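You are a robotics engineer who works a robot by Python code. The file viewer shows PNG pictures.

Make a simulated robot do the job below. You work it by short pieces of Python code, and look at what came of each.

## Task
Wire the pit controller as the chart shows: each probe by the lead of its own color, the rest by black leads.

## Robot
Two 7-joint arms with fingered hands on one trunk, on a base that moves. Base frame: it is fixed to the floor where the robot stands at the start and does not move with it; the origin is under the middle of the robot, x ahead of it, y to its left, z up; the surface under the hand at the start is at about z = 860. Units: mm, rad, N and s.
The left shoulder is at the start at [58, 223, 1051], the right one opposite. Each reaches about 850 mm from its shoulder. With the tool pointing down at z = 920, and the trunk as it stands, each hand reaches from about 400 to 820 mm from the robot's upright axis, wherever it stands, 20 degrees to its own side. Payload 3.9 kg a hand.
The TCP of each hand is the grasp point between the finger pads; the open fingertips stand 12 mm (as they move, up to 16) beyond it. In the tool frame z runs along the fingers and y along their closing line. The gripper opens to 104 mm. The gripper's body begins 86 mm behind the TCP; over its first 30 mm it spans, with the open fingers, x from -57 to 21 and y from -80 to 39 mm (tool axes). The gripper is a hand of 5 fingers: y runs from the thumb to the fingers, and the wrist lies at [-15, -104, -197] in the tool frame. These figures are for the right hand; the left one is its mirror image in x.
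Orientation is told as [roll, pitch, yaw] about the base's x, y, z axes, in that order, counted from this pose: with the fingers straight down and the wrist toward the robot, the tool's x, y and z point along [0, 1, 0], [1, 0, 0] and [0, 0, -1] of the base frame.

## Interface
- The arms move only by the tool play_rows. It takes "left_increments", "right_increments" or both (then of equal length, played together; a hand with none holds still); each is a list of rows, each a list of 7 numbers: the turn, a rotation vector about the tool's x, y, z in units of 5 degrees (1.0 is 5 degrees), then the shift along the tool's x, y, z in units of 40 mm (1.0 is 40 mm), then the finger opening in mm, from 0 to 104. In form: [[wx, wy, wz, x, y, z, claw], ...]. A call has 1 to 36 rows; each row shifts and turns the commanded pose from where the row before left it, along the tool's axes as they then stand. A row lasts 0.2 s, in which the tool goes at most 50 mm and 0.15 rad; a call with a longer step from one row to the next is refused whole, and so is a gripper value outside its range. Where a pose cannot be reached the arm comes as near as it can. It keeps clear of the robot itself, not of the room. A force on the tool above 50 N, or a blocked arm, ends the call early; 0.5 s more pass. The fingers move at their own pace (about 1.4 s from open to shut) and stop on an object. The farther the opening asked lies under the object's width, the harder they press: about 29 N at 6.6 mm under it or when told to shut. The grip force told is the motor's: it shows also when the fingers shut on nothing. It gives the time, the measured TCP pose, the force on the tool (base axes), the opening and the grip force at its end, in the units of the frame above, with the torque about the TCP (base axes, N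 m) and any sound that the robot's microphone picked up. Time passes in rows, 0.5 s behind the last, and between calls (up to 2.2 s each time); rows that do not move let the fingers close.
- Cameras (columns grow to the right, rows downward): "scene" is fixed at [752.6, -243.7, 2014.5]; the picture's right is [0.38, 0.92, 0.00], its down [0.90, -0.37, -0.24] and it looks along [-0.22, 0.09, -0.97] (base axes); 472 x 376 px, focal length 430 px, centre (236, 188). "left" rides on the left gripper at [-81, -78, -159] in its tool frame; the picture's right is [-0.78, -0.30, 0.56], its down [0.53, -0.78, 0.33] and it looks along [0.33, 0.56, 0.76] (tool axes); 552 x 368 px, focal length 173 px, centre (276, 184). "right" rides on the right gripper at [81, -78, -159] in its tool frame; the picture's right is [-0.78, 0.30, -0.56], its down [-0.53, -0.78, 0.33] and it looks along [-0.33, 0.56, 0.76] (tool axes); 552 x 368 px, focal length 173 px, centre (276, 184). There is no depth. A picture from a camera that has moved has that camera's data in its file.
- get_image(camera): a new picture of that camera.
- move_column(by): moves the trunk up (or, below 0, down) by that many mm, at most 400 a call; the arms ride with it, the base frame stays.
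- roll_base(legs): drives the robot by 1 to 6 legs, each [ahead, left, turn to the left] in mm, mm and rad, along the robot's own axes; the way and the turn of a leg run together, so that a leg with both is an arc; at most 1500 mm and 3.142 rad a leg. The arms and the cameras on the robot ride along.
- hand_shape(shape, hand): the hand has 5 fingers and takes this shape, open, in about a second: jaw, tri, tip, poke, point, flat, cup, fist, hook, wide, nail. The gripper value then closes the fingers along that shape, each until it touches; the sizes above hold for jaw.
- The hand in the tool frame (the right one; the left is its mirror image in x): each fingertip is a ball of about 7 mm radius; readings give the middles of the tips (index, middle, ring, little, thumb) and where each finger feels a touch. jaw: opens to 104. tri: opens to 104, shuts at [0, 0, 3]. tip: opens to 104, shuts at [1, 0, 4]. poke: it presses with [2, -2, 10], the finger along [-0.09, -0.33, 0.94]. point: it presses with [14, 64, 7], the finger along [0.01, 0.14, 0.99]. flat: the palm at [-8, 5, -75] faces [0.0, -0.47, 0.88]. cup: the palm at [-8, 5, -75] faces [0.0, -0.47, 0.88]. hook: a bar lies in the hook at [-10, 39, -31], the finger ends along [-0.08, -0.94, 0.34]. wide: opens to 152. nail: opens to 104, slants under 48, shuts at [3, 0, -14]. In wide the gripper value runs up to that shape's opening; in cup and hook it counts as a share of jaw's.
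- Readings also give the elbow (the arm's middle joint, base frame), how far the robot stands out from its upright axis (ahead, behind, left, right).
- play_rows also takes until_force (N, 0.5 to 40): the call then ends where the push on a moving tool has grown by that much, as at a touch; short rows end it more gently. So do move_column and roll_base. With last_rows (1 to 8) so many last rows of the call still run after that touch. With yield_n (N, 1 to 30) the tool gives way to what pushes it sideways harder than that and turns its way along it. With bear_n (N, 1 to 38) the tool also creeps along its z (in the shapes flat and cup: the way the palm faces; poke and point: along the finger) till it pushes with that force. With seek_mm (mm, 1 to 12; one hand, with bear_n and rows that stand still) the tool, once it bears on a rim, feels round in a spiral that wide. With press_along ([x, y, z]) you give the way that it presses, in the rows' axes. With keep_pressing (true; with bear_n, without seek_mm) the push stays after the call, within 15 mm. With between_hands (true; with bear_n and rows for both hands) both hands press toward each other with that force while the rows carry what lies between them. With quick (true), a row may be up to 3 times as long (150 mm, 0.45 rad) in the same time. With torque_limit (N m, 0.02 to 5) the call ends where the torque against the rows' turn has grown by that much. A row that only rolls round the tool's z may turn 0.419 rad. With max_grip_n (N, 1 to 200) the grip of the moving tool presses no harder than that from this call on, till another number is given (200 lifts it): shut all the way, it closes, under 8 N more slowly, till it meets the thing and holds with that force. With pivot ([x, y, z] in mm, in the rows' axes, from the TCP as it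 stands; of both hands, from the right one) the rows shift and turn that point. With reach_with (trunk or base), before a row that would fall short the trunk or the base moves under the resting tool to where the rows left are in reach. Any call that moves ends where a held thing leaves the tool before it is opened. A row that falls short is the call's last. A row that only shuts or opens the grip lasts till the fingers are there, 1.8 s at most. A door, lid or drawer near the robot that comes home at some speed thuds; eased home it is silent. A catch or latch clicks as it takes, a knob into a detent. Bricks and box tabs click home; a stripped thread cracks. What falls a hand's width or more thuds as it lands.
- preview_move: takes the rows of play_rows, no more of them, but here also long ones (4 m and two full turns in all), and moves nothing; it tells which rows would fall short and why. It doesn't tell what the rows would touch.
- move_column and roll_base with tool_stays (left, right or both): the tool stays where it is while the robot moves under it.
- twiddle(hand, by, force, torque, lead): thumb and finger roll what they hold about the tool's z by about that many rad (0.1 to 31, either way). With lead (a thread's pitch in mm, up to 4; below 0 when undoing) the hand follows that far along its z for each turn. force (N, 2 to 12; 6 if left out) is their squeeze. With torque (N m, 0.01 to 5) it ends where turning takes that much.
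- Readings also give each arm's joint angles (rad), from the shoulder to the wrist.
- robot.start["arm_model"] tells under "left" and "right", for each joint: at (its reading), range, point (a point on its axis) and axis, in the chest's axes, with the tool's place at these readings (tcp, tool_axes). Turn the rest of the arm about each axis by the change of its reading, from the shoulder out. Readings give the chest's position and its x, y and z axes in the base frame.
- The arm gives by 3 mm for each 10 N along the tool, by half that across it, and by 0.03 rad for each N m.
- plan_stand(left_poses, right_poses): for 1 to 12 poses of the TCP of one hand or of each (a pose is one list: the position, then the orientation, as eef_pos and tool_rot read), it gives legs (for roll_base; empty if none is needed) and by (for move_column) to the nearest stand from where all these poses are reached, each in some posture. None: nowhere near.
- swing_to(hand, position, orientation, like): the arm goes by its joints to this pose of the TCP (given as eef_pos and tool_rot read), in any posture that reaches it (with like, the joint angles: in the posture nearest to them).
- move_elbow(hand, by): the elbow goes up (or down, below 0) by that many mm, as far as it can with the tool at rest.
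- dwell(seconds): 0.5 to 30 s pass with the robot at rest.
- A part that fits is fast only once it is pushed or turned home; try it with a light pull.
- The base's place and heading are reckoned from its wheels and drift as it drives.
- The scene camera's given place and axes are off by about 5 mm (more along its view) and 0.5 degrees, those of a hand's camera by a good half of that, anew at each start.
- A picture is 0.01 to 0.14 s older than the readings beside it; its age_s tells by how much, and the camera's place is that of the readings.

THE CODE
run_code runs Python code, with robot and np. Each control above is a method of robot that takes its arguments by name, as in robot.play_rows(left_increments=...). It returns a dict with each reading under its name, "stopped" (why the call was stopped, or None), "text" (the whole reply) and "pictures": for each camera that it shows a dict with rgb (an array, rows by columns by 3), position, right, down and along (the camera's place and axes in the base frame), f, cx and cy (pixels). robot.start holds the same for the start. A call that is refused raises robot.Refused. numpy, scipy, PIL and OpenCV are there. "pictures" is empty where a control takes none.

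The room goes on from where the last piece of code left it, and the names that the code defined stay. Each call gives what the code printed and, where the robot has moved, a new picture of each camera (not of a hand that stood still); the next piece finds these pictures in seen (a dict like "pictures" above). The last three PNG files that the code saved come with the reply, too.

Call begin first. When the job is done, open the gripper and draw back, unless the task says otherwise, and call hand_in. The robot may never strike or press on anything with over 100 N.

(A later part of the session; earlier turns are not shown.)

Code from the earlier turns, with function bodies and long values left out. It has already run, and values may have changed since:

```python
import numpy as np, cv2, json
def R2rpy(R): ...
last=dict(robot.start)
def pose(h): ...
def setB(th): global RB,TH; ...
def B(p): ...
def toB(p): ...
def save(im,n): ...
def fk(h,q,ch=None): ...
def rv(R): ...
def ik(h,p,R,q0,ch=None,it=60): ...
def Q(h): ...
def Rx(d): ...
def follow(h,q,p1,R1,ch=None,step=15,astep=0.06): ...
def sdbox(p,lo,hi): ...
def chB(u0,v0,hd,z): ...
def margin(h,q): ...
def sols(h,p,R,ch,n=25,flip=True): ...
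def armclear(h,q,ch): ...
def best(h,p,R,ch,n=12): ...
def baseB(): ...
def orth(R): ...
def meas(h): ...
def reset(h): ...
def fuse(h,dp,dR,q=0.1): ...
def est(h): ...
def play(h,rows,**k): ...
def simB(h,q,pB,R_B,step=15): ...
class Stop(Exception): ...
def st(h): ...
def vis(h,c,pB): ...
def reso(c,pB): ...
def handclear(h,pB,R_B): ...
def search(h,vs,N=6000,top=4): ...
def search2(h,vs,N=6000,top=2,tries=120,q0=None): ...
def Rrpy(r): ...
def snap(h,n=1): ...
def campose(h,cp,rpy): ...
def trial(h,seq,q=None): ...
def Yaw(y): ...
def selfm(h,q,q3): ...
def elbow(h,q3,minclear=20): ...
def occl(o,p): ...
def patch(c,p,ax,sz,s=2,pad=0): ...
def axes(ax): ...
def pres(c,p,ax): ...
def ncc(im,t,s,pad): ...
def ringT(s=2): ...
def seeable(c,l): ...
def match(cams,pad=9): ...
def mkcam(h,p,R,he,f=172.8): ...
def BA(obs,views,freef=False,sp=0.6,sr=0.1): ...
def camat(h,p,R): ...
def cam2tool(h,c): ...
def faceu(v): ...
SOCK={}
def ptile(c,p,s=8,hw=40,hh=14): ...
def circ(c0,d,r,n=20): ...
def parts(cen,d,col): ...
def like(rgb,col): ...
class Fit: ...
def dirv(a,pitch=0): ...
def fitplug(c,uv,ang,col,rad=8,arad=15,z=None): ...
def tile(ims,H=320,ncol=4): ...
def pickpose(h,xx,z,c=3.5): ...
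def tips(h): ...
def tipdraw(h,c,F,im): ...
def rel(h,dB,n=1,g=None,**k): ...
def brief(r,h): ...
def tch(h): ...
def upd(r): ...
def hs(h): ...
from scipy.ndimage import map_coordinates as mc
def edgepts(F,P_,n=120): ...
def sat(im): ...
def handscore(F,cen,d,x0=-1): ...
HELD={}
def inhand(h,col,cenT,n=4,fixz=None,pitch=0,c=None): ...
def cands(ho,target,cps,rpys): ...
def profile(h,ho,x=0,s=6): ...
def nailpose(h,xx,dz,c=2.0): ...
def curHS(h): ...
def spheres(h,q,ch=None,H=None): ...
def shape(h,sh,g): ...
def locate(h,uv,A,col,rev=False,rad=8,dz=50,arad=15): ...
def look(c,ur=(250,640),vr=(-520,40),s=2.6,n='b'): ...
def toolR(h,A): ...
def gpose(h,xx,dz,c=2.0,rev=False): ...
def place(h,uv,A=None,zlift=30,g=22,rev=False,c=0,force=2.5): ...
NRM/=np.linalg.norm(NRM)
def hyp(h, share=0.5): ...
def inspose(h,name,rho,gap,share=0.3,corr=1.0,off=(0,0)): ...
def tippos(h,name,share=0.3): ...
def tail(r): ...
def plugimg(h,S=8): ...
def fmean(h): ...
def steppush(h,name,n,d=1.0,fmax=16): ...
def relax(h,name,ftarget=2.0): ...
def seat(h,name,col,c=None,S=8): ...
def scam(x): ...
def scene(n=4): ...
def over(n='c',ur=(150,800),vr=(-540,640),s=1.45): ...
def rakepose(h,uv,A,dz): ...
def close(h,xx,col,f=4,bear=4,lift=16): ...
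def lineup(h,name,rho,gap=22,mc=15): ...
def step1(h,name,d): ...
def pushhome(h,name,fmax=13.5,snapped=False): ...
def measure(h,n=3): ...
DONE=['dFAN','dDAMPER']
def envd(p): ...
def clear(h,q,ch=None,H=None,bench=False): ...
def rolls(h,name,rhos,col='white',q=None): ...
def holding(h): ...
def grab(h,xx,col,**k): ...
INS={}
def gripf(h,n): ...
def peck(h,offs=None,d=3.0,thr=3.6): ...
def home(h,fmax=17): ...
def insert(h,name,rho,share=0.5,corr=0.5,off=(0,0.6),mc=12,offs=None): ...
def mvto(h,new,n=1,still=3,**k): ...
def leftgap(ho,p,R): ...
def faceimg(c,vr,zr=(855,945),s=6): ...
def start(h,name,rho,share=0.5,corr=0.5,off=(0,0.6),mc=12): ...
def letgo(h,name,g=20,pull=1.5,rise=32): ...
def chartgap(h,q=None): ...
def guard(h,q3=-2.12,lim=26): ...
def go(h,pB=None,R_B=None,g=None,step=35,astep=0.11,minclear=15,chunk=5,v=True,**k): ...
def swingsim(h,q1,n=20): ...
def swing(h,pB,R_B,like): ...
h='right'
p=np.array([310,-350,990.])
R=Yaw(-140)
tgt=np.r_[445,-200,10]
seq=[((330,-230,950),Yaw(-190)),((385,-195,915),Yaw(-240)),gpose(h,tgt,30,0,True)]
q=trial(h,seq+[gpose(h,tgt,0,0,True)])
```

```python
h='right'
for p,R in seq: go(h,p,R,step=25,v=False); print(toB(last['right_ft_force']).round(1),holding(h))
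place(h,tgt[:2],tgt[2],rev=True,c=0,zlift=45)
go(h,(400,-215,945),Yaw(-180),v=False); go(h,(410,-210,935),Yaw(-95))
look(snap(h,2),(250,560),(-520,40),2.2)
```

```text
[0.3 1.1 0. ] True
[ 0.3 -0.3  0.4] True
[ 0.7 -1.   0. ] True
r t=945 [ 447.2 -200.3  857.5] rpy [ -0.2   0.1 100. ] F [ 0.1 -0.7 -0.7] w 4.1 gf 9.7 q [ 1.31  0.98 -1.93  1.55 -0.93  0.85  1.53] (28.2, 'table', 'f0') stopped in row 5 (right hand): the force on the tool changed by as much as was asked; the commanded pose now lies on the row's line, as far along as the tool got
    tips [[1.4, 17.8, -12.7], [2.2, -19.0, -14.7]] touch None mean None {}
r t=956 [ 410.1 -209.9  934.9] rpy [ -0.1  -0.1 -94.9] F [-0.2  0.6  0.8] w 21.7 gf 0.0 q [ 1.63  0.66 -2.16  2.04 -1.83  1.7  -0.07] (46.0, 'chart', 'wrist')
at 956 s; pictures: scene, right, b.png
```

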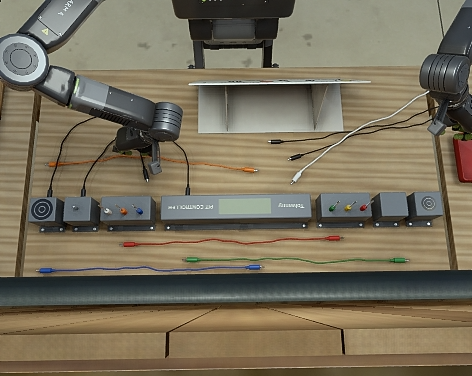

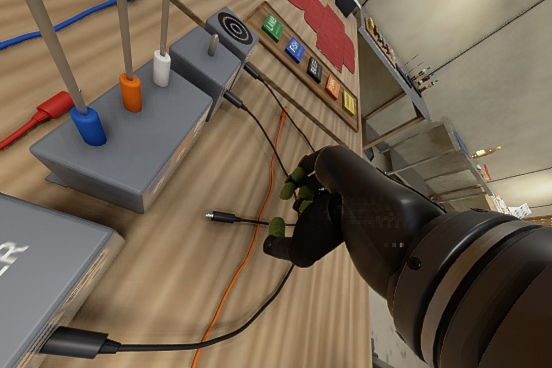

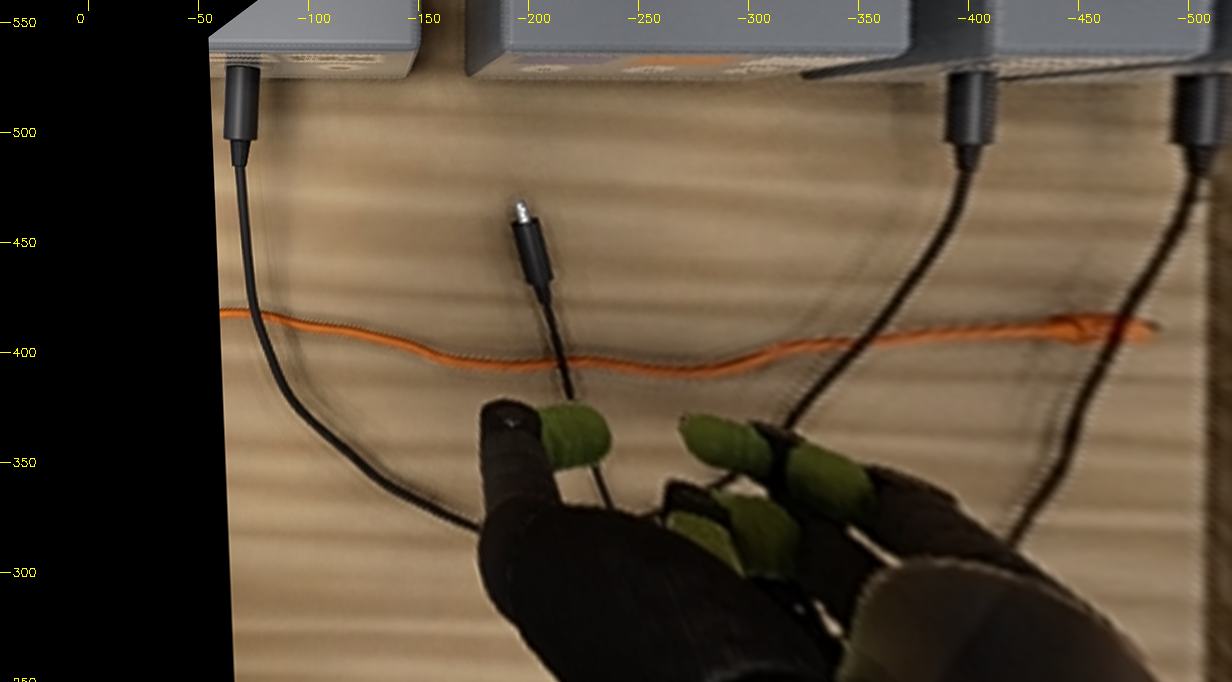

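```python
def rearpos(h,n=2):
    c=snap(h,n); p,R=toB(c['p']),RB.T@c['R']; H=HELD[h]; cen=p+R@H['cen']; d=R@H['d']
    F=Fit(c,cen-d*10,H['col'],half=26,S=8); best_=(-1e9,0,0); side=R[:,1]
    for sft in np.arange(-9,3.1,0.5):
        for lat in (-1.5,-.75,0,.75,1.5):
            ce=cen+d*sft+side*lat; pr=parts(ce,d,H['col']); a=F.px(np.array([ce,ce+14*d])); ax=a[1]-a[0]; o=max(1.2*F.pp,F.S*.8); sc=0
            for key in ('body','rel'):
                X,nn=edgepts(F,pr[key]); t=((X-a[0])@ax)/(ax@ax)
                w=((t<-0.55)&((np.abs((X-a[0])@np.array([-ax[1],ax[0]]))/(ax@ax)>0.22)) if key=='body' else (t<-1.15)&(t>-1.6)).astype(float)
                f=lambda Y: mc(F.L,[Y[:,1],Y[:,0]],order=1,mode='nearest')
                sc+=(sum(f(X-nn*o*k)-f(X+nn*o*k) for k in (.4,1.))*w).sum()/max(w.sum(),1)*(1 if key=='body' else .4)
            if sc>best_[0]: best_=(sc,sft,lat)
    return best_[1]
def depth(h,share=0.5):
    p,R=pose(h); p=toB(p); R=RB.T@R
    return float((p+R@hyp(h,share)[0]-SOCK[INS[h]['name']])@NRM)
def probe(h,fstop=7.0,dmax=7.3):
    S=INS[h]; r0=rearpos(h)
    for d in np.arange(-1.0,dmax,1.4):
        f=S['f']; lat=np.clip(f[1:]*0.22,-.45,.45)*(np.abs(f[1:])>0.7)
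        f=mvto(h,[d,*(S['c'][1:]+lat)])
        if -f[0]>fstop: break
    sl=r0-rearpos(h); dp=depth(h); print('  hand depth %.1f slip %.1f -> pin %.1f'%(dp,sl,dp-sl)); return dp-sl
def insert(h,name,rho,off=(0.3,0.7),mc=10,share=0.5,corr=0.5):
    start(h,name,rho,share,corr,off,mc)
    if probe(h)<2.0:
        print('  RIM?'); mvto(h,[-4,*INS[h]['c'][1:]],n=4); return False
    return home(h)
h='right'
xx,im=locate(h,(445,-201),17,'black'); save(im,'a')
grab(h,xx,'black',c=3,mc=8); gripf(h,12); assert holding(h)
go(h,est(h)[0]+[-5,10,30],Yaw(-85),step=20)
rolls(h,'cFAN',[10,15,20,25,30])
```

```text
plug [ 446.3 -200.8   14.7] score 70.78
r t=961 [ 439.  -203.2  853.4] rpy [  0.2  -0.3 -75.3] F [ 0.2 -0.7  0.4] w 23.0 gf 0.0 q [ 1.47  0.6  -2.23  1.91 -2.17  1.55 -0.29] (24.9, 'table', 'f0') stopped in row 6 (right hand): the force on the tool changed by as much as was asked; the commanded pose now lies on the row's line, as far along as the tool got
    tips [[2.9, 18.4, -13.3], [2.2, -19.0, -14.7]] touch None mean None {}
    tips [[4.1, 9.9, -14.4], [1.7, -12.6, -14.5]] touch [[5.2, 8.9, -10.7], None, None, None, [2.1, -6.9, -15.2]] mean [ 0.  -0.8  1.9] {}
r t=964 [ 440.4 -202.9  867.7] rpy [  0.2  -0.3 -75.3] F [-0.3 -0.2  0. ] w 7.4 gf 5.0 q [ 1.5   0.61 -2.22  1.94 -2.15  1.58 -0.3 ] (40.0, 'table', 'f0') 
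    tips [[3.0, 9.8, -14.3], [1.7, -12.6, -14.5]] touch [[3.0, 5.4, -13.8], None, None, None, [2.0, -6.7, -14.5]] mean None {}
r t=966 [ 435.1 -192.8  898.3] rpy [ -0.1   0.1 -85. ] F [-0.7  0.5 -0.9] w 6.7 gf 11.5 q [ 1.53  0.61 -2.13  1.94 -1.99  1.67 -0.21] (56.5, 'chart', 'wrist') 
  cFAN 10 True (14.3, 'dev', 'f4') 0.43 [ 1.46  0.44 -1.99  1.6  -1.85  1.55 -0.32] {'table': 30, 'probe': 43, 'chart': 112, 'plug': 1}
  cFAN 15 True (14.1, 'dev', 'f4') 0.51 [ 1.46  0.5  -1.97  1.63 -1.85  1.48 -0.35] {'table': 29, 'probe': 40, 'chart': 118, 'plug': 4}
  cFAN 20 True (14.1, 'dev', 'f4') 0.58 [ 1.46  0.55 -1.95  1.65 -1.83  1.41 -0.38] {'table': 26, 'probe': 39, 'chart': 125, 'plug': 6}
  cFAN 25 True (14.1, 'dev', 'f4') 0.61 [ 1.45  0.6  -1.93  1.67 -1.82  1.34 -0.42] {'table': 24, 'probe': 37, 'chart': 130, 'plug': 9}
  cFAN 30 True (11.1, 'dev', 'f6') 0.63 [ 1.44  0.65 -1.92  1.68 -1.79  1.27 -0.47] {'table': 22, 'probe': 36, 'chart': 136, 'plug': 12}
at 967 s; pictures: scene, right, a.png
```

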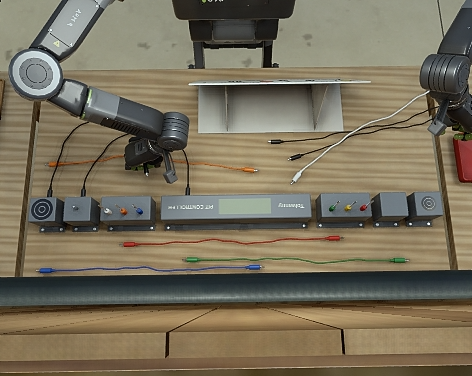

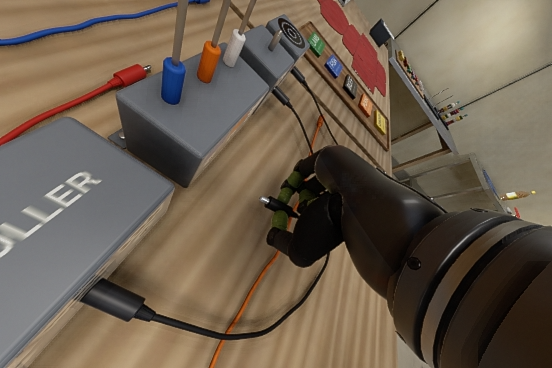

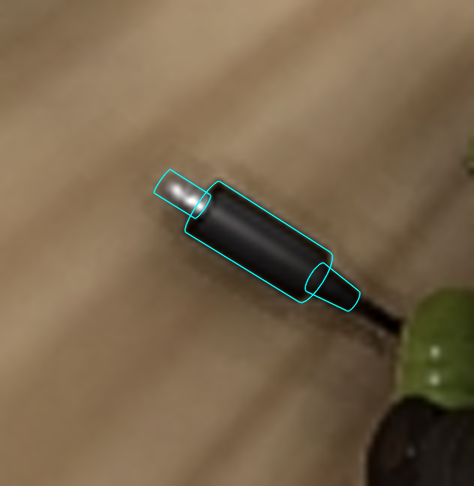

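```python
h='right'
go(h,(440,-135,900),Rx(22)@Yaw(-90),step=20,v=False)
im=lineup(h,'cFAN',22); save(im,'a')
ok=insert(h,'cFAN',22); print(ok); st(h); hs(h); save(plugimg(h),'b')
```

```text
r t=969 [ 472.2 -112.3  886.4] rpy [  0.   22.  -90.4] F [-0.2 -0.3 -0.3] w 6.5 gf 12.2 q [ 1.45  0.61 -1.96  1.8  -1.87  1.4  -0.29] (26.3, 'plug', 'f14') 
  inhand [  3.02  -1.08 -14.03] yaw -2.4 tip [ 26.5   -2.04 -14.03] score 1.55
  inhand [  3.14  -1.04 -14.03] yaw -2.5 tip [ 26.61  -2.08 -14.03] score 1.61
  inhand [  3.12  -1.07 -14.03] yaw -2.5 tip [ 26.6   -2.07 -14.03] score 1.61
  touch [[3.3, 5.4, -14.1], [2.9, -7.1, -15.5]] tips [[4.7, 8.7, -14.1], [2.3, -13.0, -15.3]] za -14.4 zb -14.7 -> [  3.4  -1.4 -14.6]
  end clearance (16.5, 'dev', 'f4') 0.61
   c [-3.  0.  0.] F [-0.1 -0.   0.1] w 6.4 
   c [-1.  0.  0.] F [-1.8 -1.1  0.4] w 6.4 
   c [ 0.4 -0.2  0. ] F [-3.1 -0.6  0.1] w 6.4 
   c [ 1.8 -0.2  0. ] F [-4.8 -0.3  0.4] w 6.4 
   c [ 3.2 -0.2  0. ] F [-5.5 -0.6  0.1] w 6.4 
   c [ 4.6 -0.2  0. ] F [-6.5 -1.  -0.4] w 6.2 
   c [ 6.  -0.5  0. ] F [-7.7 -1.2 -0.3] w 6.2 
  hand depth 2.6 slip 1.0 -> pin 1.6
  RIM?
   c [-4.  -0.5  0. ] F [ 2.2 -0.  -0.1] w 6.2 
False
r t=981 [ 492.1 -114.5  886.8] rpy [  0.6  21.9 -91.3] F [-0.5  0.4  0. ] w 6.2 gf 16.0 q [ 1.45  0.58 -1.96  1.71 -1.85  1.39 -0.33] (22.1, 'plug', 'f14') 
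    tips [[4.6, 9.7, -14.3], [2.5, -11.9, -15.3]] touch [[3.8, 5.5, -14.2], None, None, None, [3.0, -7.3, -15.1]] mean [ 2.2 -0.  -0.1] {}
at 981 s; pictures: scene, right, a.png, b.png
```

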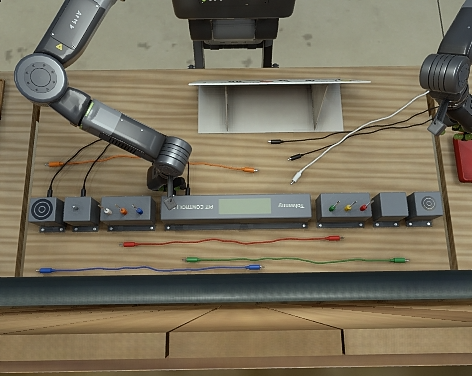

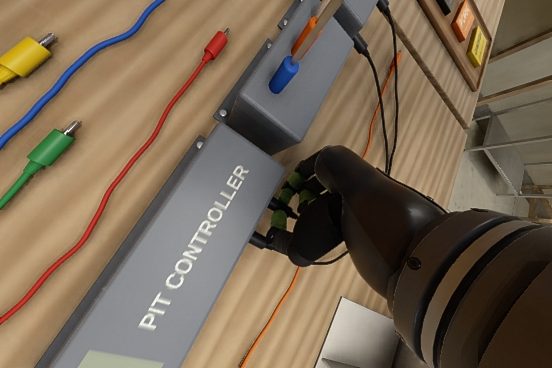

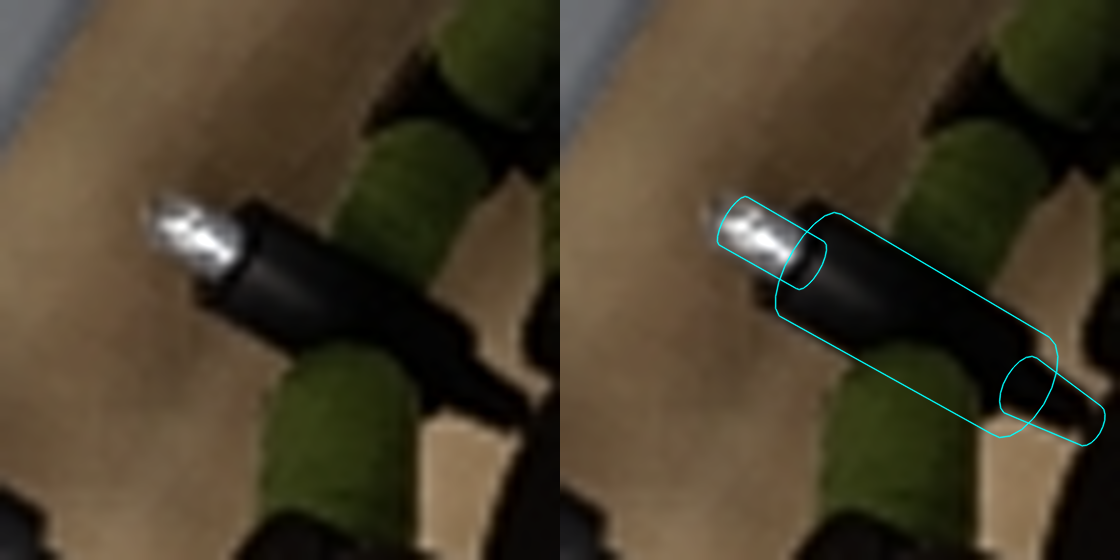

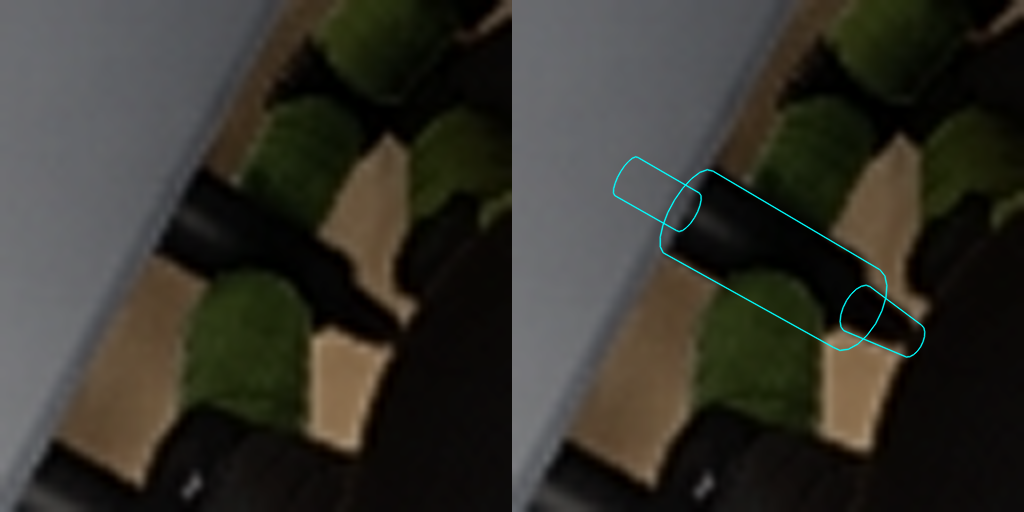

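```python
h='right'
print('rear',rearpos(h))
mvto(h,[1,-0.7,0],n=3); mvto(h,[4,-0.8,0],n=2)
ok=home(h); print(ok); st(h); hs(h); save(plugimg(h),'b')
```

```text
rear 3.0
   c [ 1.  -0.7  0. ] F [-3.4 -0.4 -0. ] w 6.2 
   c [ 4.  -0.8  0. ] F [-5.  -0.3 -0.2] w 6.2 
   c [ 5.2 -0.8  0. ] F [-6.1 -0.7  0.3] w 6.2 
   c [ 6.4 -0.8  0. ] F [-7.6 -0.4  0.3] w 6.2 
   c [ 7.6 -0.8  0. ] F [-9.  -0.6  0.4] w 6.1 
   c [ 8.8 -0.8  0. ] F [-11.4  -0.5   0.4] w 6.1 
   c [10.  -0.8  0. ] F [-12.1  -0.3   0.3] w 6.1 
   c [11.2 -0.8  0. ] F [-13.7  -0.5   0.1] w 6.1 
   c [12.4 -0.8  0. ] F [-11.    0.6   0.5] w 6.1 snap
   c [13.2 -0.8  0. ] F [-10.6   0.3   0.8] w 6.2 
True
r t=991 [ 506.1 -114.6  886.5] rpy [  0.6  21.8 -91.3] F [-10.8   0.1   0.4] w 6.2 gf 22.9 q [ 1.45  0.57 -1.95  1.66 -1.84  1.38 -0.37] (17.3, 'dev', 'f4') 
    tips [[4.6, 9.7, -14.3], [1.6, -11.4, -13.9]] touch [[2.7, 5.2, -13.8], None, None, None, [1.7, -6.7, -14.9]] mean [-10.6   0.3   0.8] {}
at 991 s; pictures: scene, right, b.png
```

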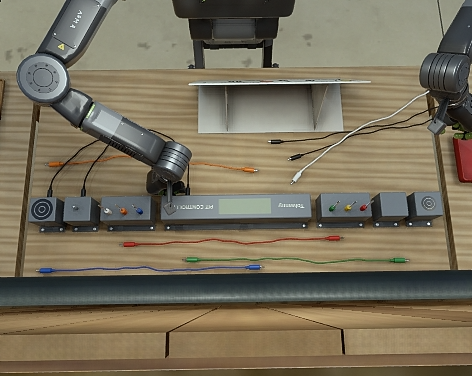

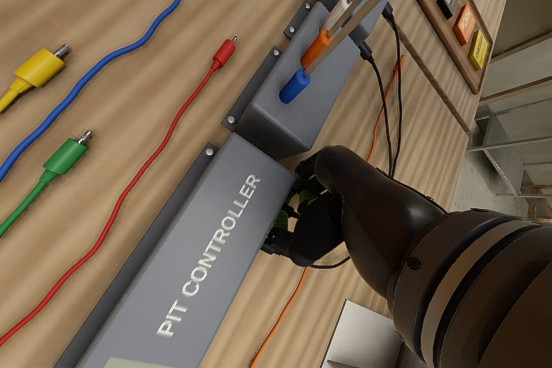

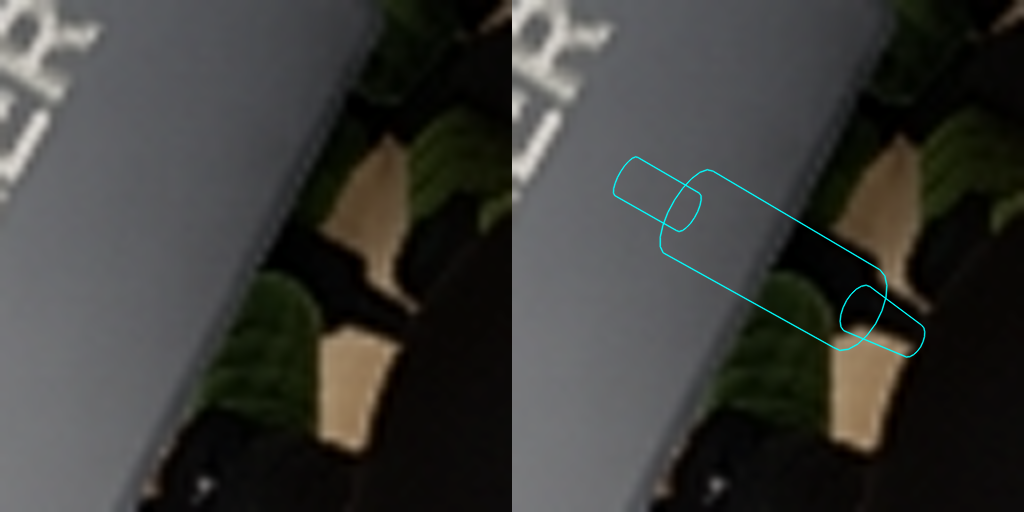

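```python
h='right'
letgo(h,'cFAN',g=18)
p,R=est(h); go(h,p+[-70,-5,15],R,step=25)
c=snap(h,4); save(np.vstack([seat(h,'cFAN','black',c)[:420,:900],seat(h,'cDAMPER','black',c)[:420,:900]]),'a')
over(ur=(150,620),vr=(-560,300),s=1.4)
```

```text
c [ 9.7 -0.8  0. ] F [-6.8  0.6 -0. ] w 6.2 
   c [ 6.4 -0.8  0. ] F [-2.5  1.3  0.1] w 6.2 
   c [ 4.8 -0.8  0. ] F [ 1.1  2.5 -0. ] w 6.1 
  holds a light pull: True
    tips [[3.0, 15.5, -14.3], [2.9, -16.3, -14.9]] touch None mean [0.4 0.7 0.2] {}
r t=998 [ 501.1 -126.5  916.2] rpy [  0.8  21.9 -91.2] F [-0.6 -0.1  0.2] w 18.0 gf 0.0 q [ 1.5   0.63 -1.93  1.74 -1.82  1.43 -0.37] (24.6, 'dev', 'f2') 
r t=999 [ 431.5 -131.7  932. ] rpy [  0.8  21.9 -91.2] F [ 0.5 -0.4  0.3] w 18.0 gf 0.0 q [ 1.52  0.74 -1.94  2.04 -1.86  1.49 -0.2 ] (58.8, 'chart', 'wrist') 
  seat cFAN gap 1.00 score 53.67 cam [-14.   1. 209.]
  seat cDAMPER gap 0.75 score 64.28 cam [-14. -36. 209.]
at 999 s; pictures: scene, right, a.png, c.png
```

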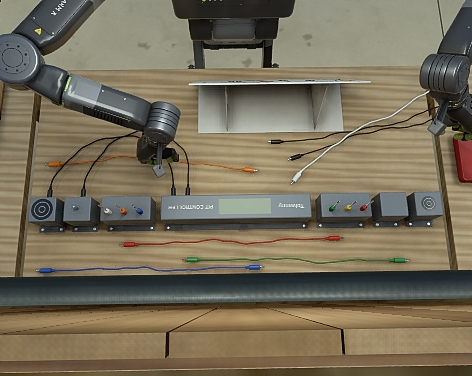

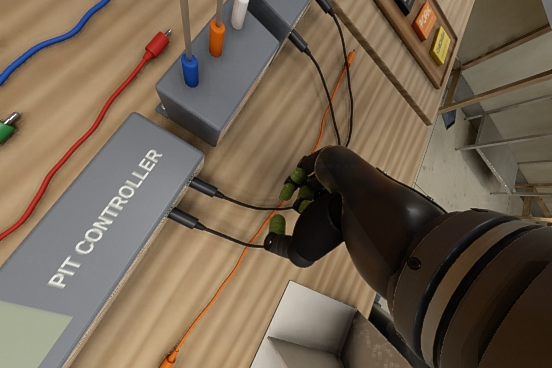

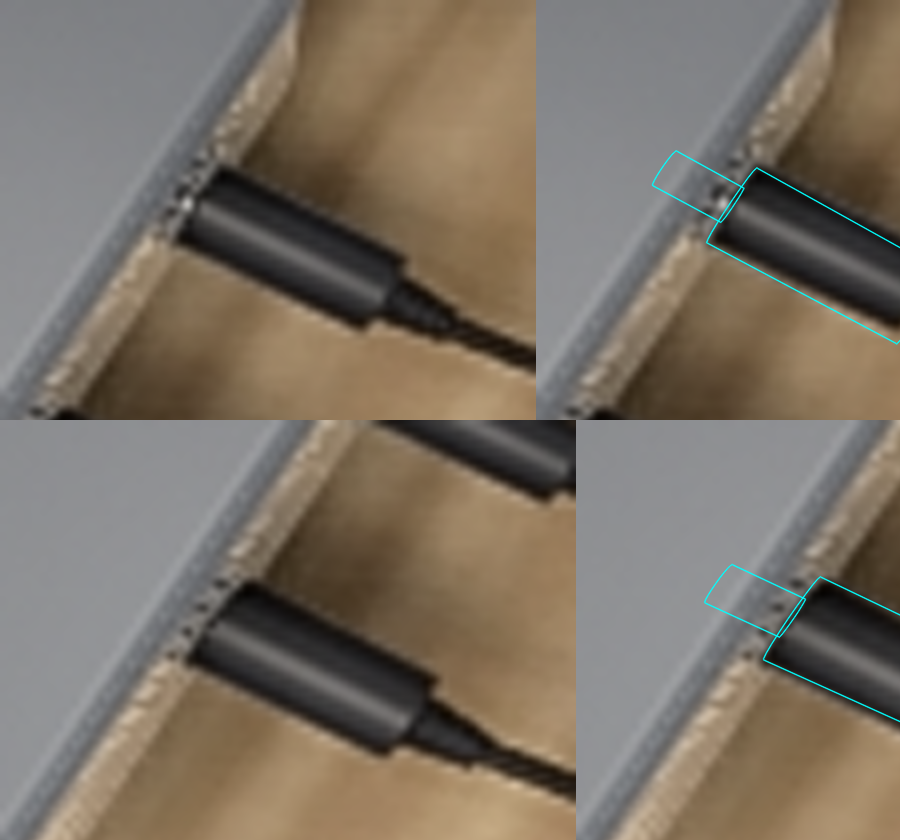

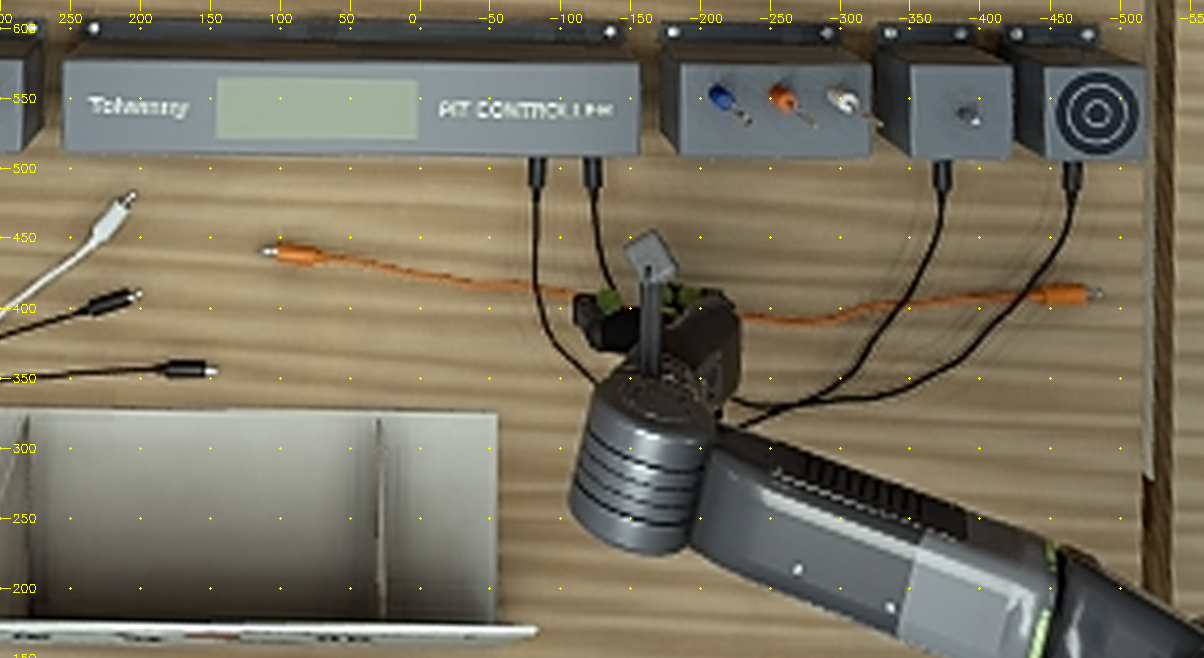

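```python
def letgo(h,name,g=18,rise=32):
    S=INS[h]
    for i in range(8):
        f=-S['f'][0]
        if f<1.2: break
        mvto(h,S['c']-[float(np.clip(f*0.5,0.6,3.5)),0,0])
    play(h,[[0,0,0,0,0,0,g]]*2); hs(h); HELD.pop(h,None); guard(h)
    zt=est(h)[1][:,2]; r=rel(h,-zt*rise-NRM*2,n=4,until_force=5); st(h)
    if name not in DONE: DONE.append(name)
h='right'; go(h,(400,-290,985),Yaw(-130),g=22)
h='left'; reset(h)
go(h,(440,400,1000),Yaw(110),g=22,v=False); go(h,(440,200,970),Yaw(160),v=False)
xx,im=locate(h,(439,89),80,'orange'); save(im,'a')
grab(h,xx,'orange',c=3,mc=8); gripf(h,12); assert holding(h)
q=trial(h,[((440,150,930),Yaw(165)),((440,290,1030),Yaw(135)),((440,440,1150),Yaw(110))])
```

```text
r t=1001 [ 399.2 -290.1  984.5] rpy [   0.1    0.1 -130.1] F [-0.3  0.3  0. ] w 21.7 gf 0.1 q [ 1.69  0.95 -2.02  1.94 -1.57  1.85  0.11] (109.9, 'probe', 'cam') 
  plug [439.3  88.3  84.4] score 0.60
   (elbow up 30)
l t=1014 [439.5  84.7 853.4] rpy [ -0.2  -0.1 174.4] F [-1.2  0.1  2.4] w 22.5 gf 0.0 q [ 1.41  0.06 -2.12  1.11 -0.94  1.43  0.78] (25.3, 'table', 'f0') stopped in row 6 (left hand): the force on the tool changed by as much as was asked; the commanded pose now lies on the row's line, as far along as the tool got
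    tips [[-3.5, 17.3, -13.5], [-2.5, -19.4, -14.9]] touch [[-5.9, 14.1, -6.5], None, None, None, None] mean None {}
    tips [[-4.0, 9.9, -15.1], [-3.4, -13.0, -16.2]] touch [[-3.8, 8.4, -11.9], None, None, None, [-3.4, -7.8, -16.0]] mean [-0.4  0.1  1.9] {}
l t=1017 [439.4  85.  865.5] rpy [ -0.1   0.  174.4] F [-0.4  0.6  0.7] w 8.0 gf 4.6 q [ 1.4   0.09 -2.05  1.13 -1.    1.47  0.82] (35.7, 'chart', 'upper') 
    tips [[-3.3, 10.2, -14.1], [-3.4, -13.0, -16.2]] touch [[-4.5, 5.3, -13.1], None, None, None, [-3.7, -7.5, -14.7]] mean None {}
l [440 150 930] [  0.   0. 165.] True (45.4, 'chart', 'upper') 0.45 [ 1.56  0.26 -2.05  1.38 -1.02  1.56  0.73] sees [333] [67] res 0.07
l [ 440  290 1030] [  0.   0. 135.] True (65.9, 'chart', 'f9') 0.22 [ 1.84  0.59 -2.1   1.75 -1.23  1.79  0.27] sees [553] [179] res 0.09
l [ 440  440 1150] [  0.   0. 110.] True (62.0, 'chart', 'f9') 0.0 [ 2.23  0.99 -2.18  1.92 -1.54  2.01 -0.46] sees [553] [291] res 0.03
at 1018 s; pictures: scene, right, left, a.png
```

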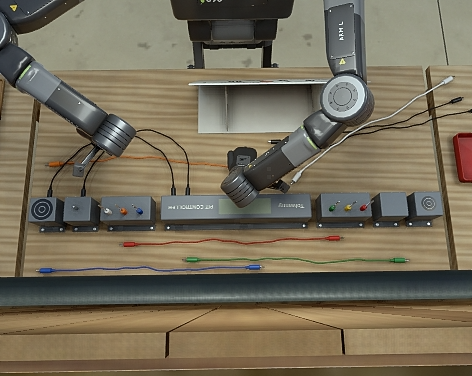

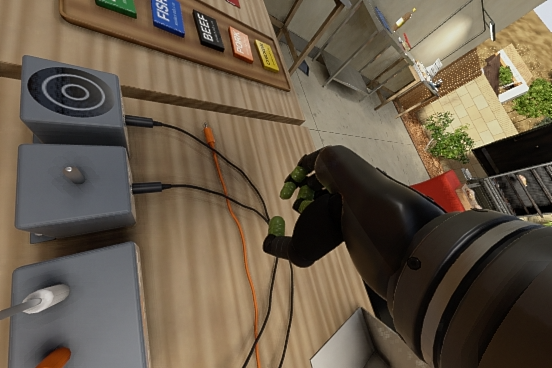

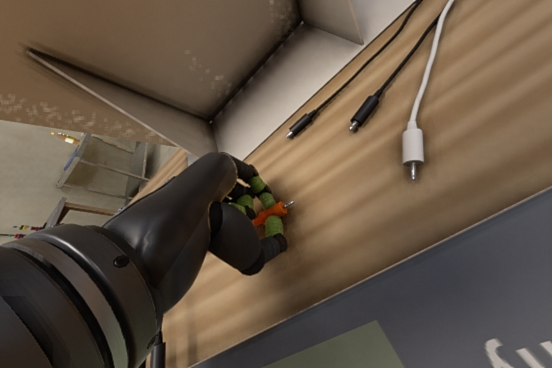

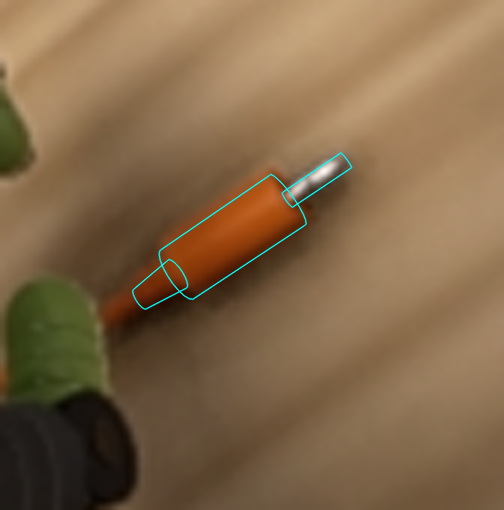

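```python
h='left'
for p,R in [((440,150,930),Yaw(170)),((440,290,1000),Yaw(160)),((435,420,1040),Yaw(145))]:
    go(h,p,R,step=20,v=False); print(toB(last['left_ft_force']).round(1),holding(h))
over(ur=(250,620),vr=(-560,300),s=1.2,n='b')
go(h,(430,520,1050),Yaw(135),step=15); hs(h)
over(ur=(250,620),vr=(-560,400),s=1.4)
```

```text
(elbow up 11)
[ 0.4 -0.2 -0.5] True
[-0.7  0.6 -1.3] True
[ 0.4  0.4 -0.2] True
l t=1031 [ 430.8  519.9 1049.8] rpy [ -0.1  -0.1 135.1] F [-1.   0.4 -0.2] w 7.0 gf 12.3 q [ 2.    1.1  -2.23  1.7  -1.59  1.91 -0.27] (130.0, 'chart', 'f19') 
    tips [[-3.6, 9.2, -13.7], [-4.0, -12.5, -15.6]] touch [[-3.3, 4.8, -14.1], None, None, None, [-3.2, -7.2, -15.2]] mean None {}
at 1031 s; pictures: scene, left, b.png, c.png
```

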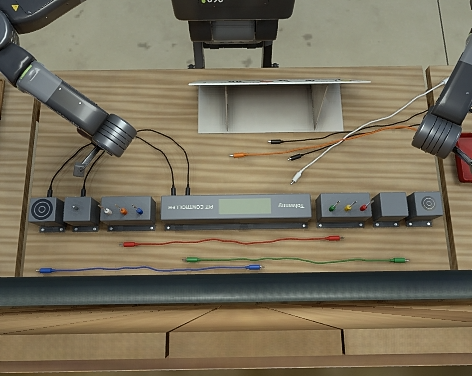

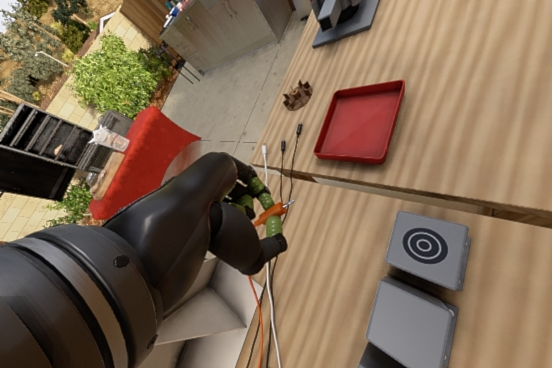

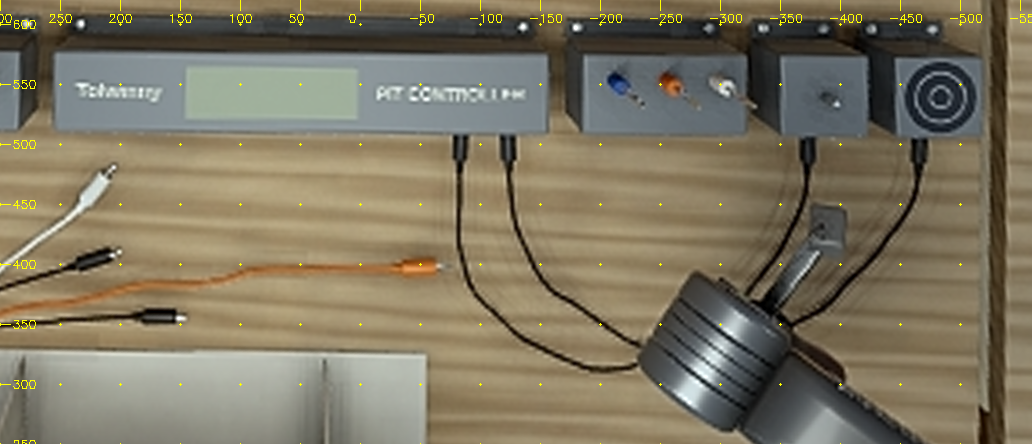

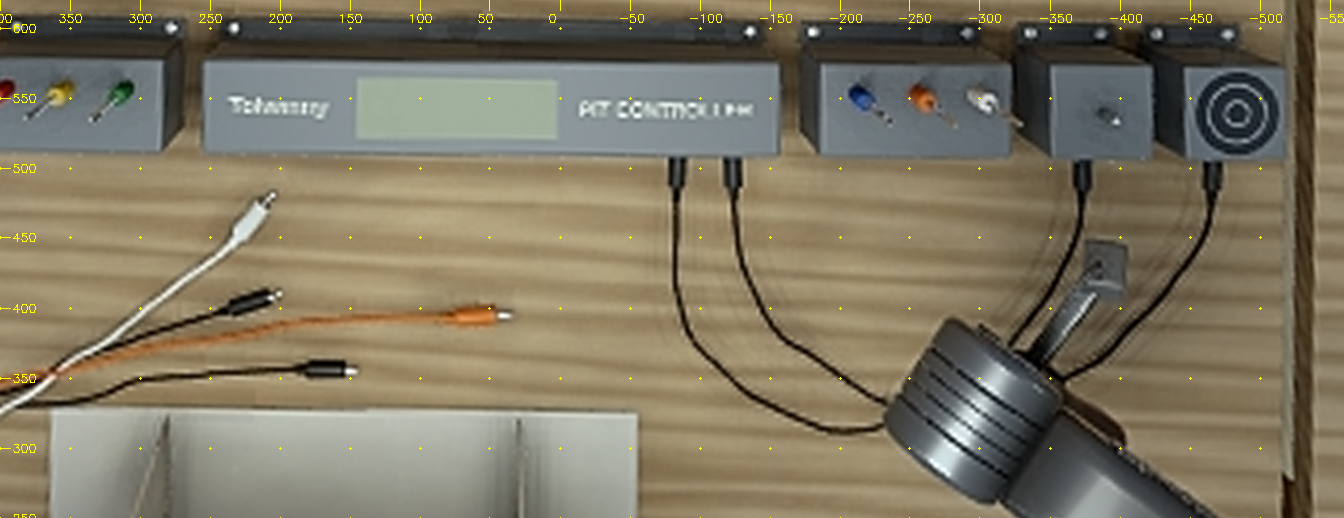

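```python
h='right'; reset(h)
q=trial(h,[((420,-100,960),Yaw(-175)),gpose(h,np.r_[395,60,-88],50,18),gpose(h,np.r_[395,60,-88],0,3)])
go(h,(420,-100,960),Yaw(-175),v=False)
xx,im=locate(h,(395,60),-88,'orange'); save(im,'a')
grab(h,xx,'orange',c=3,mc=8); gripf(h,12); assert holding(h)
rolls(h,'orange',[-10,0,10])
```

```text
r [ 420 -100  960] [   0.    0. -175.] True (88.3, 'probe', 'cam') 0.16 [ 1.5   0.52 -1.85  1.57 -1.11  1.65  0.92] sees [29] [-240] res 0.19
r [394.  81. 904.] [   0.    0. -178.] True (60.2, 'brace', 'f4') 0.38 [ 1.35  0.05 -1.83  1.27 -1.1   1.51  1.11] sees [-8] [-8] res 1.11
r [395.  66. 854.] [   0.    0. -178.] True (24.5, 'table', 'f0') 0.45 [ 1.27  0.05 -1.88  1.2  -1.15  1.46  1.03] sees [] [] res 0.00
  plug [395.9  60.6 -86.7] score 0.88
r t=1040 [395.1  65.3 853.5] rpy [   0.1    0.1 -176.7] F [-0.1 -0.5  2.1] w 21.4 gf 0.0 q [ 1.26  0.06 -1.87  1.21 -1.18  1.48  1.03] (25.1, 'table', 'f0') stopped in row 6 (right hand): the force on the tool changed by as much as was asked; the commanded pose now lies on the row's line, as far along as the tool got
    tips [[1.9, 18.6, -14.3], [2.4, -18.3, -15.1]] touch [[5.7, 14.2, -6.7], None, None, None, None] mean None {}
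    tips [[4.5, 9.7, -13.8], [2.5, -13.2, -14.9]] touch [[5.1, 8.0, -12.0], None, None, None, [3.0, -6.4, -15.0]] mean [-0.4  0.   1.6] {}
r t=1042 [395.   65.5 866.9] rpy [   0.1    0.1 -176.7] F [ 0.1 -0.4  0.2] w 8.0 gf 5.1 q [ 1.28  0.07 -1.85  1.24 -1.17  1.49  1.05] (38.8, 'table', 'f0') 
    tips [[4.5, 9.7, -13.8], [2.5, -13.2, -14.9]] touch [[3.5, 5.4, -14.1], None, None, None, [2.8, -6.7, -14.9]] mean None {}
  orange -10 True (17.1, 'dev', 'f2') 0.25 [ 1.58  0.45 -2.3   1.58 -1.89  1.61 -0.32] {'table': 33, 'probe': 36, 'chart': 133, 'plug': 61}
  orange 0 True (17.1, 'dev', 'f2') 0.3 [ 1.59  0.57 -2.24  1.64 -1.89  1.5  -0.38] {'table': 33, 'probe': 31, 'chart': 146, 'plug': 70}
  orange 10 True (14.3, 'dev', 'f4') 0.36 [ 1.59  0.69 -2.18  1.68 -1.88  1.38 -0.47] {'table': 30, 'probe': 23, 'chart': 159, 'plug': 64}
at 1044 s; pictures: scene, right, a.png
```

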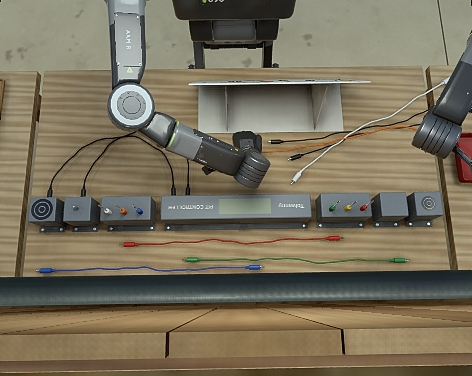

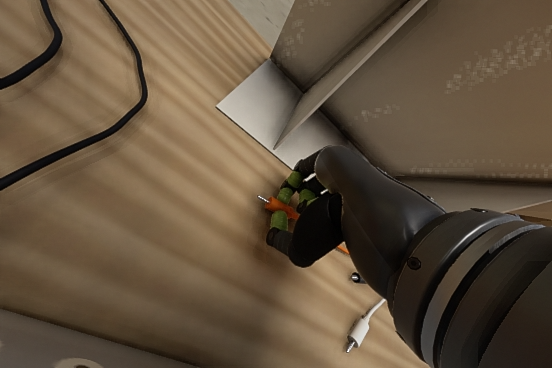

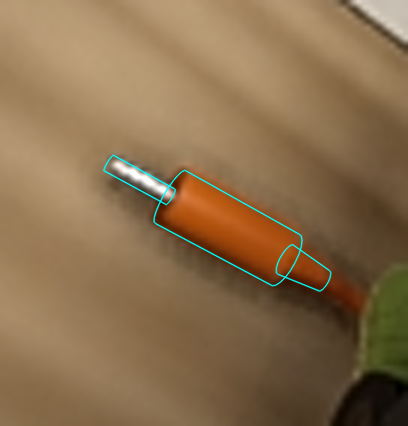

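```python
def axfit(h,n=3):
    c=snap(h,n); p,R=toB(c['p']),RB.T@c['R']; H=HELD[h]; cen=p+R@H['cen']; d=R@H['d']; F=Fit(c,cen,H['col'],half=32,S=8)
    ss=np.arange(-5,5.1,0.25); sc=[]
    for sft in ss:
        ce=cen+d*sft; pr=parts(ce,d,H['col']); a=F.px(np.array([ce,ce+14*d])); ax=a[1]-a[0]; o=max(1.2*F.pp,F.S*.8)
        X,nn=edgepts(F,pr['body']); t=((X-a[0])@ax)/(ax@ax); l=np.abs((X-a[0])@np.array([-ax[1],ax[0]]))/(ax@ax)
        w=((np.abs(t)>0.7)&(l>0.22)).astype(float); f=lambda Y: mc(F.L,[Y[:,1],Y[:,0]],order=1,mode='nearest')
        sc.append((sum(f(X-nn*o*k)-f(X+nn*o*k) for k in (.4,1.))*w).sum()/max(w.sum(),1))
    s_=ss[int(np.argmax(sc))]; H['cen']=H['cen']+H['d']*s_; H['tip']=H['tip']+H['d']*s_; print('  axial shift',s_,'cen',H['cen'].round(1),'tip',H['tip'].round(1))
    return np.hstack([F.im,F.draw(p+R@H['cen'],d)])
def lineup(h,name,rho,gap=22,mc=15):
    H=HELD[h]
    if 'tip' not in H: H['tip']=H['cen']+H['d']*(23.5 if H['col']=='black' else 28)
    go(h,*inspose(h,name,rho,gap,corr=0),step=25,minclear=mc); measure(h); return axfit(h)
go('right',(400,60,905),Yaw(-177),v=False)
go('left',(440,410,1000),Yaw(135),v=False,step=25)
go('right',(405,-40,925),Yaw(-160),v=False,step=25)
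go('left',(440,290,980),Yaw(125),v=False,step=25)
go('right',(415,-150,925),Yaw(-125),v=False,step=25)
go('left',(440,160,960),Yaw(112),step=25)
go('right',(440,-236,900),Yaw(-90),v=False,step=25)
print(holding('left'),holding('right'))
h='right'; im=lineup(h,'orange',0); save(im,'a')
```

```text
l t=1054 [439.9 159.1 960.4] rpy [ -0.2  -0.1 112.1] F [0.  0.  0.8] w 6.9 gf 11.6 q [ 1.63  0.21 -2.02  1.64 -1.4   1.76  0.22] (91.0, 'chart', 'upper') 
True True
r t=1057 [ 468.3 -235.6  885.9] rpy [  0.    0.1 -90.2] F [ 0.5  0.2 -0.7] w 6.3 gf 11.7 q [ 1.56  0.64 -2.2   1.8  -1.96  1.57 -0.29] (31.4, 'probe', 'cam') 
  inhand [  3.84  -0.93 -14.01] yaw -0.8 tip [ 31.83  -1.34 -14.01] score 1.18
  inhand [  3.93  -0.9  -14.01] yaw -0.8 tip [ 31.93  -1.31 -14.01] score 1.21
  inhand [  3.85  -0.91 -14.01] yaw -0.8 tip [ 31.84  -1.32 -14.01] score 1.21
  touch [[2.9, 5.0, -13.9], [3.0, -6.9, -14.5]] tips [[3.9, 8.7, -13.4], [3.1, -11.8, -15.4]] za -14.3 zb -14.3 -> [  4.   -1.1 -14.3]
  axial shift 1.0 cen [  5.   -1.1 -14.3] tip [ 33.   -1.5 -14.3]
at 1059 s; pictures: scene, right, left, a.png
```

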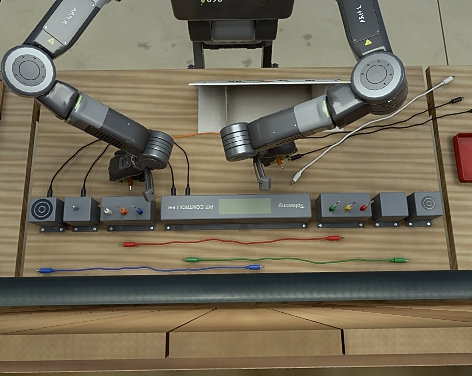

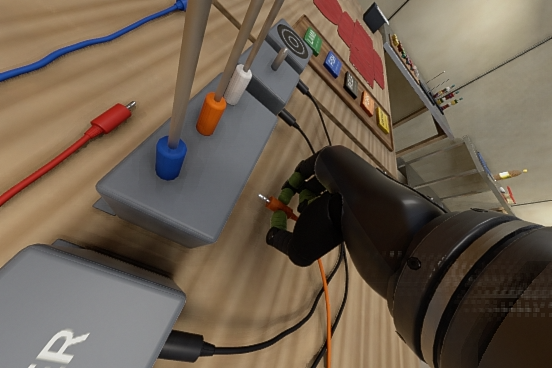

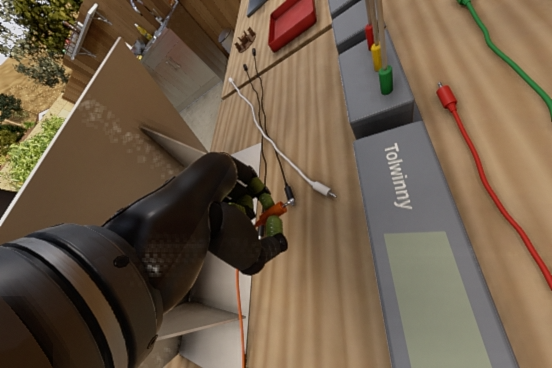

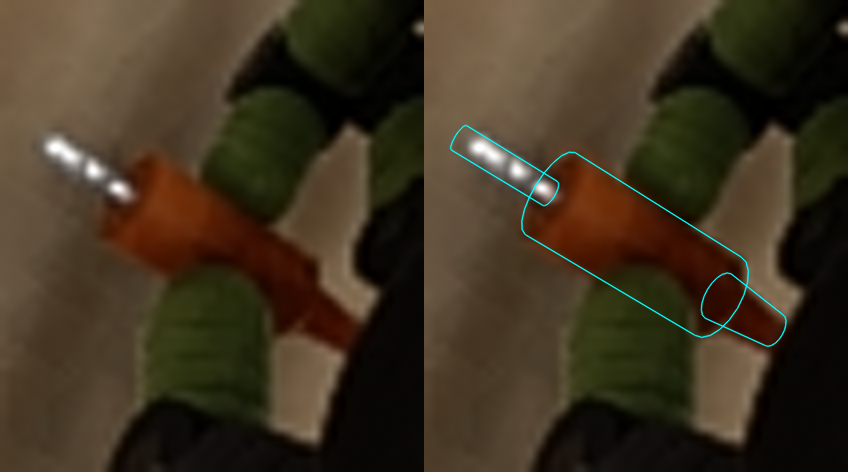

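```python
def home(h,fmax=18):
    S=INS[h]; L=S['L']; extra=0; hi=False
    for i in range(24):
        f=S['f']; lat=np.clip(f[1:]*0.18,-.4,.4)*(np.abs(f[1:])>0.8)
        if -f[0]>7.3 and not hi: gripf(h,23); hi=True
        was=S['snap']
        f=mvto(h,S['c']+[0.9 if was else 1.3,*lat])
        if was: extra+=1
        if S['snap'] and ((extra>=1 and -f[0]>12) or extra>=3): break
        if -f[0]>fmax or abs(f[1])>6 or abs(f[2])>6 or S['c'][0]>L+10: break
    return S['snap']
def insert(h,name,rho,off=(0.0,0.7),mc=10,share=0.5,corr=0.5):
    start(h,name,rho,share,corr,off,mc)
    if probe(h)<2.5:
        c=INS[h]['c'].copy(); f=mvto(h,[-2.5,*c[1:]],n=4)
        if f[0]<1.0: print('  RIM'); mvto(h,[-4,*c[1:]]); return False
        mvto(h,c-[1.3,0,0],n=4)
    return home(h)
h='right'
start(h,'orange',0,off=(0,0.7),mc=10); dp=probe(h); st(h); hs(h); save(plugimg(h),'a')
```

```text
end clearance (20.3, 'dev', 'f2') 0.38
   c [-3.  0.  0.] F [-0.   0.  -0.2] w 5.7 
   c [-1.  0.  0.] F [-0.1 -0.3 -0. ] w 5.7 
   c [0.4 0.  0. ] F [-0.2  0.3 -0.2] w 5.7 
   c [1.8 0.  0. ] F [-0.5 -0.2 -0.1] w 5.7 
   c [3.2 0.  0. ] F [-1.5  0.7 -0.3] w 5.7 
   c [4.6 0.  0. ] F [-2.3  0.5 -1. ] w 5.7 
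   c [ 6.   0.  -0.2] F [-3.4 -0.1  0.1] w 5.5 
  hand depth 4.7 slip 0.0 -> pin 4.7
r t=1067 [ 495.8 -237.9  886.9] rpy [  0.6  -0.1 -90.6] F [-4.3 -0.4 -0.2] w 5.5 gf 15.6 q [ 1.55  0.61 -2.18  1.69 -1.94  1.55 -0.35] (27.2, 'probe', 'cam') 
    tips [[3.9, 8.8, -13.4], [2.7, -11.3, -15.2]] touch [[3.1, 5.4, -13.8], None, None, None, [2.7, -7.0, -14.9]] mean [-3.4 -0.1  0.1] {}
at 1067 s; pictures: scene, right, a.png
```

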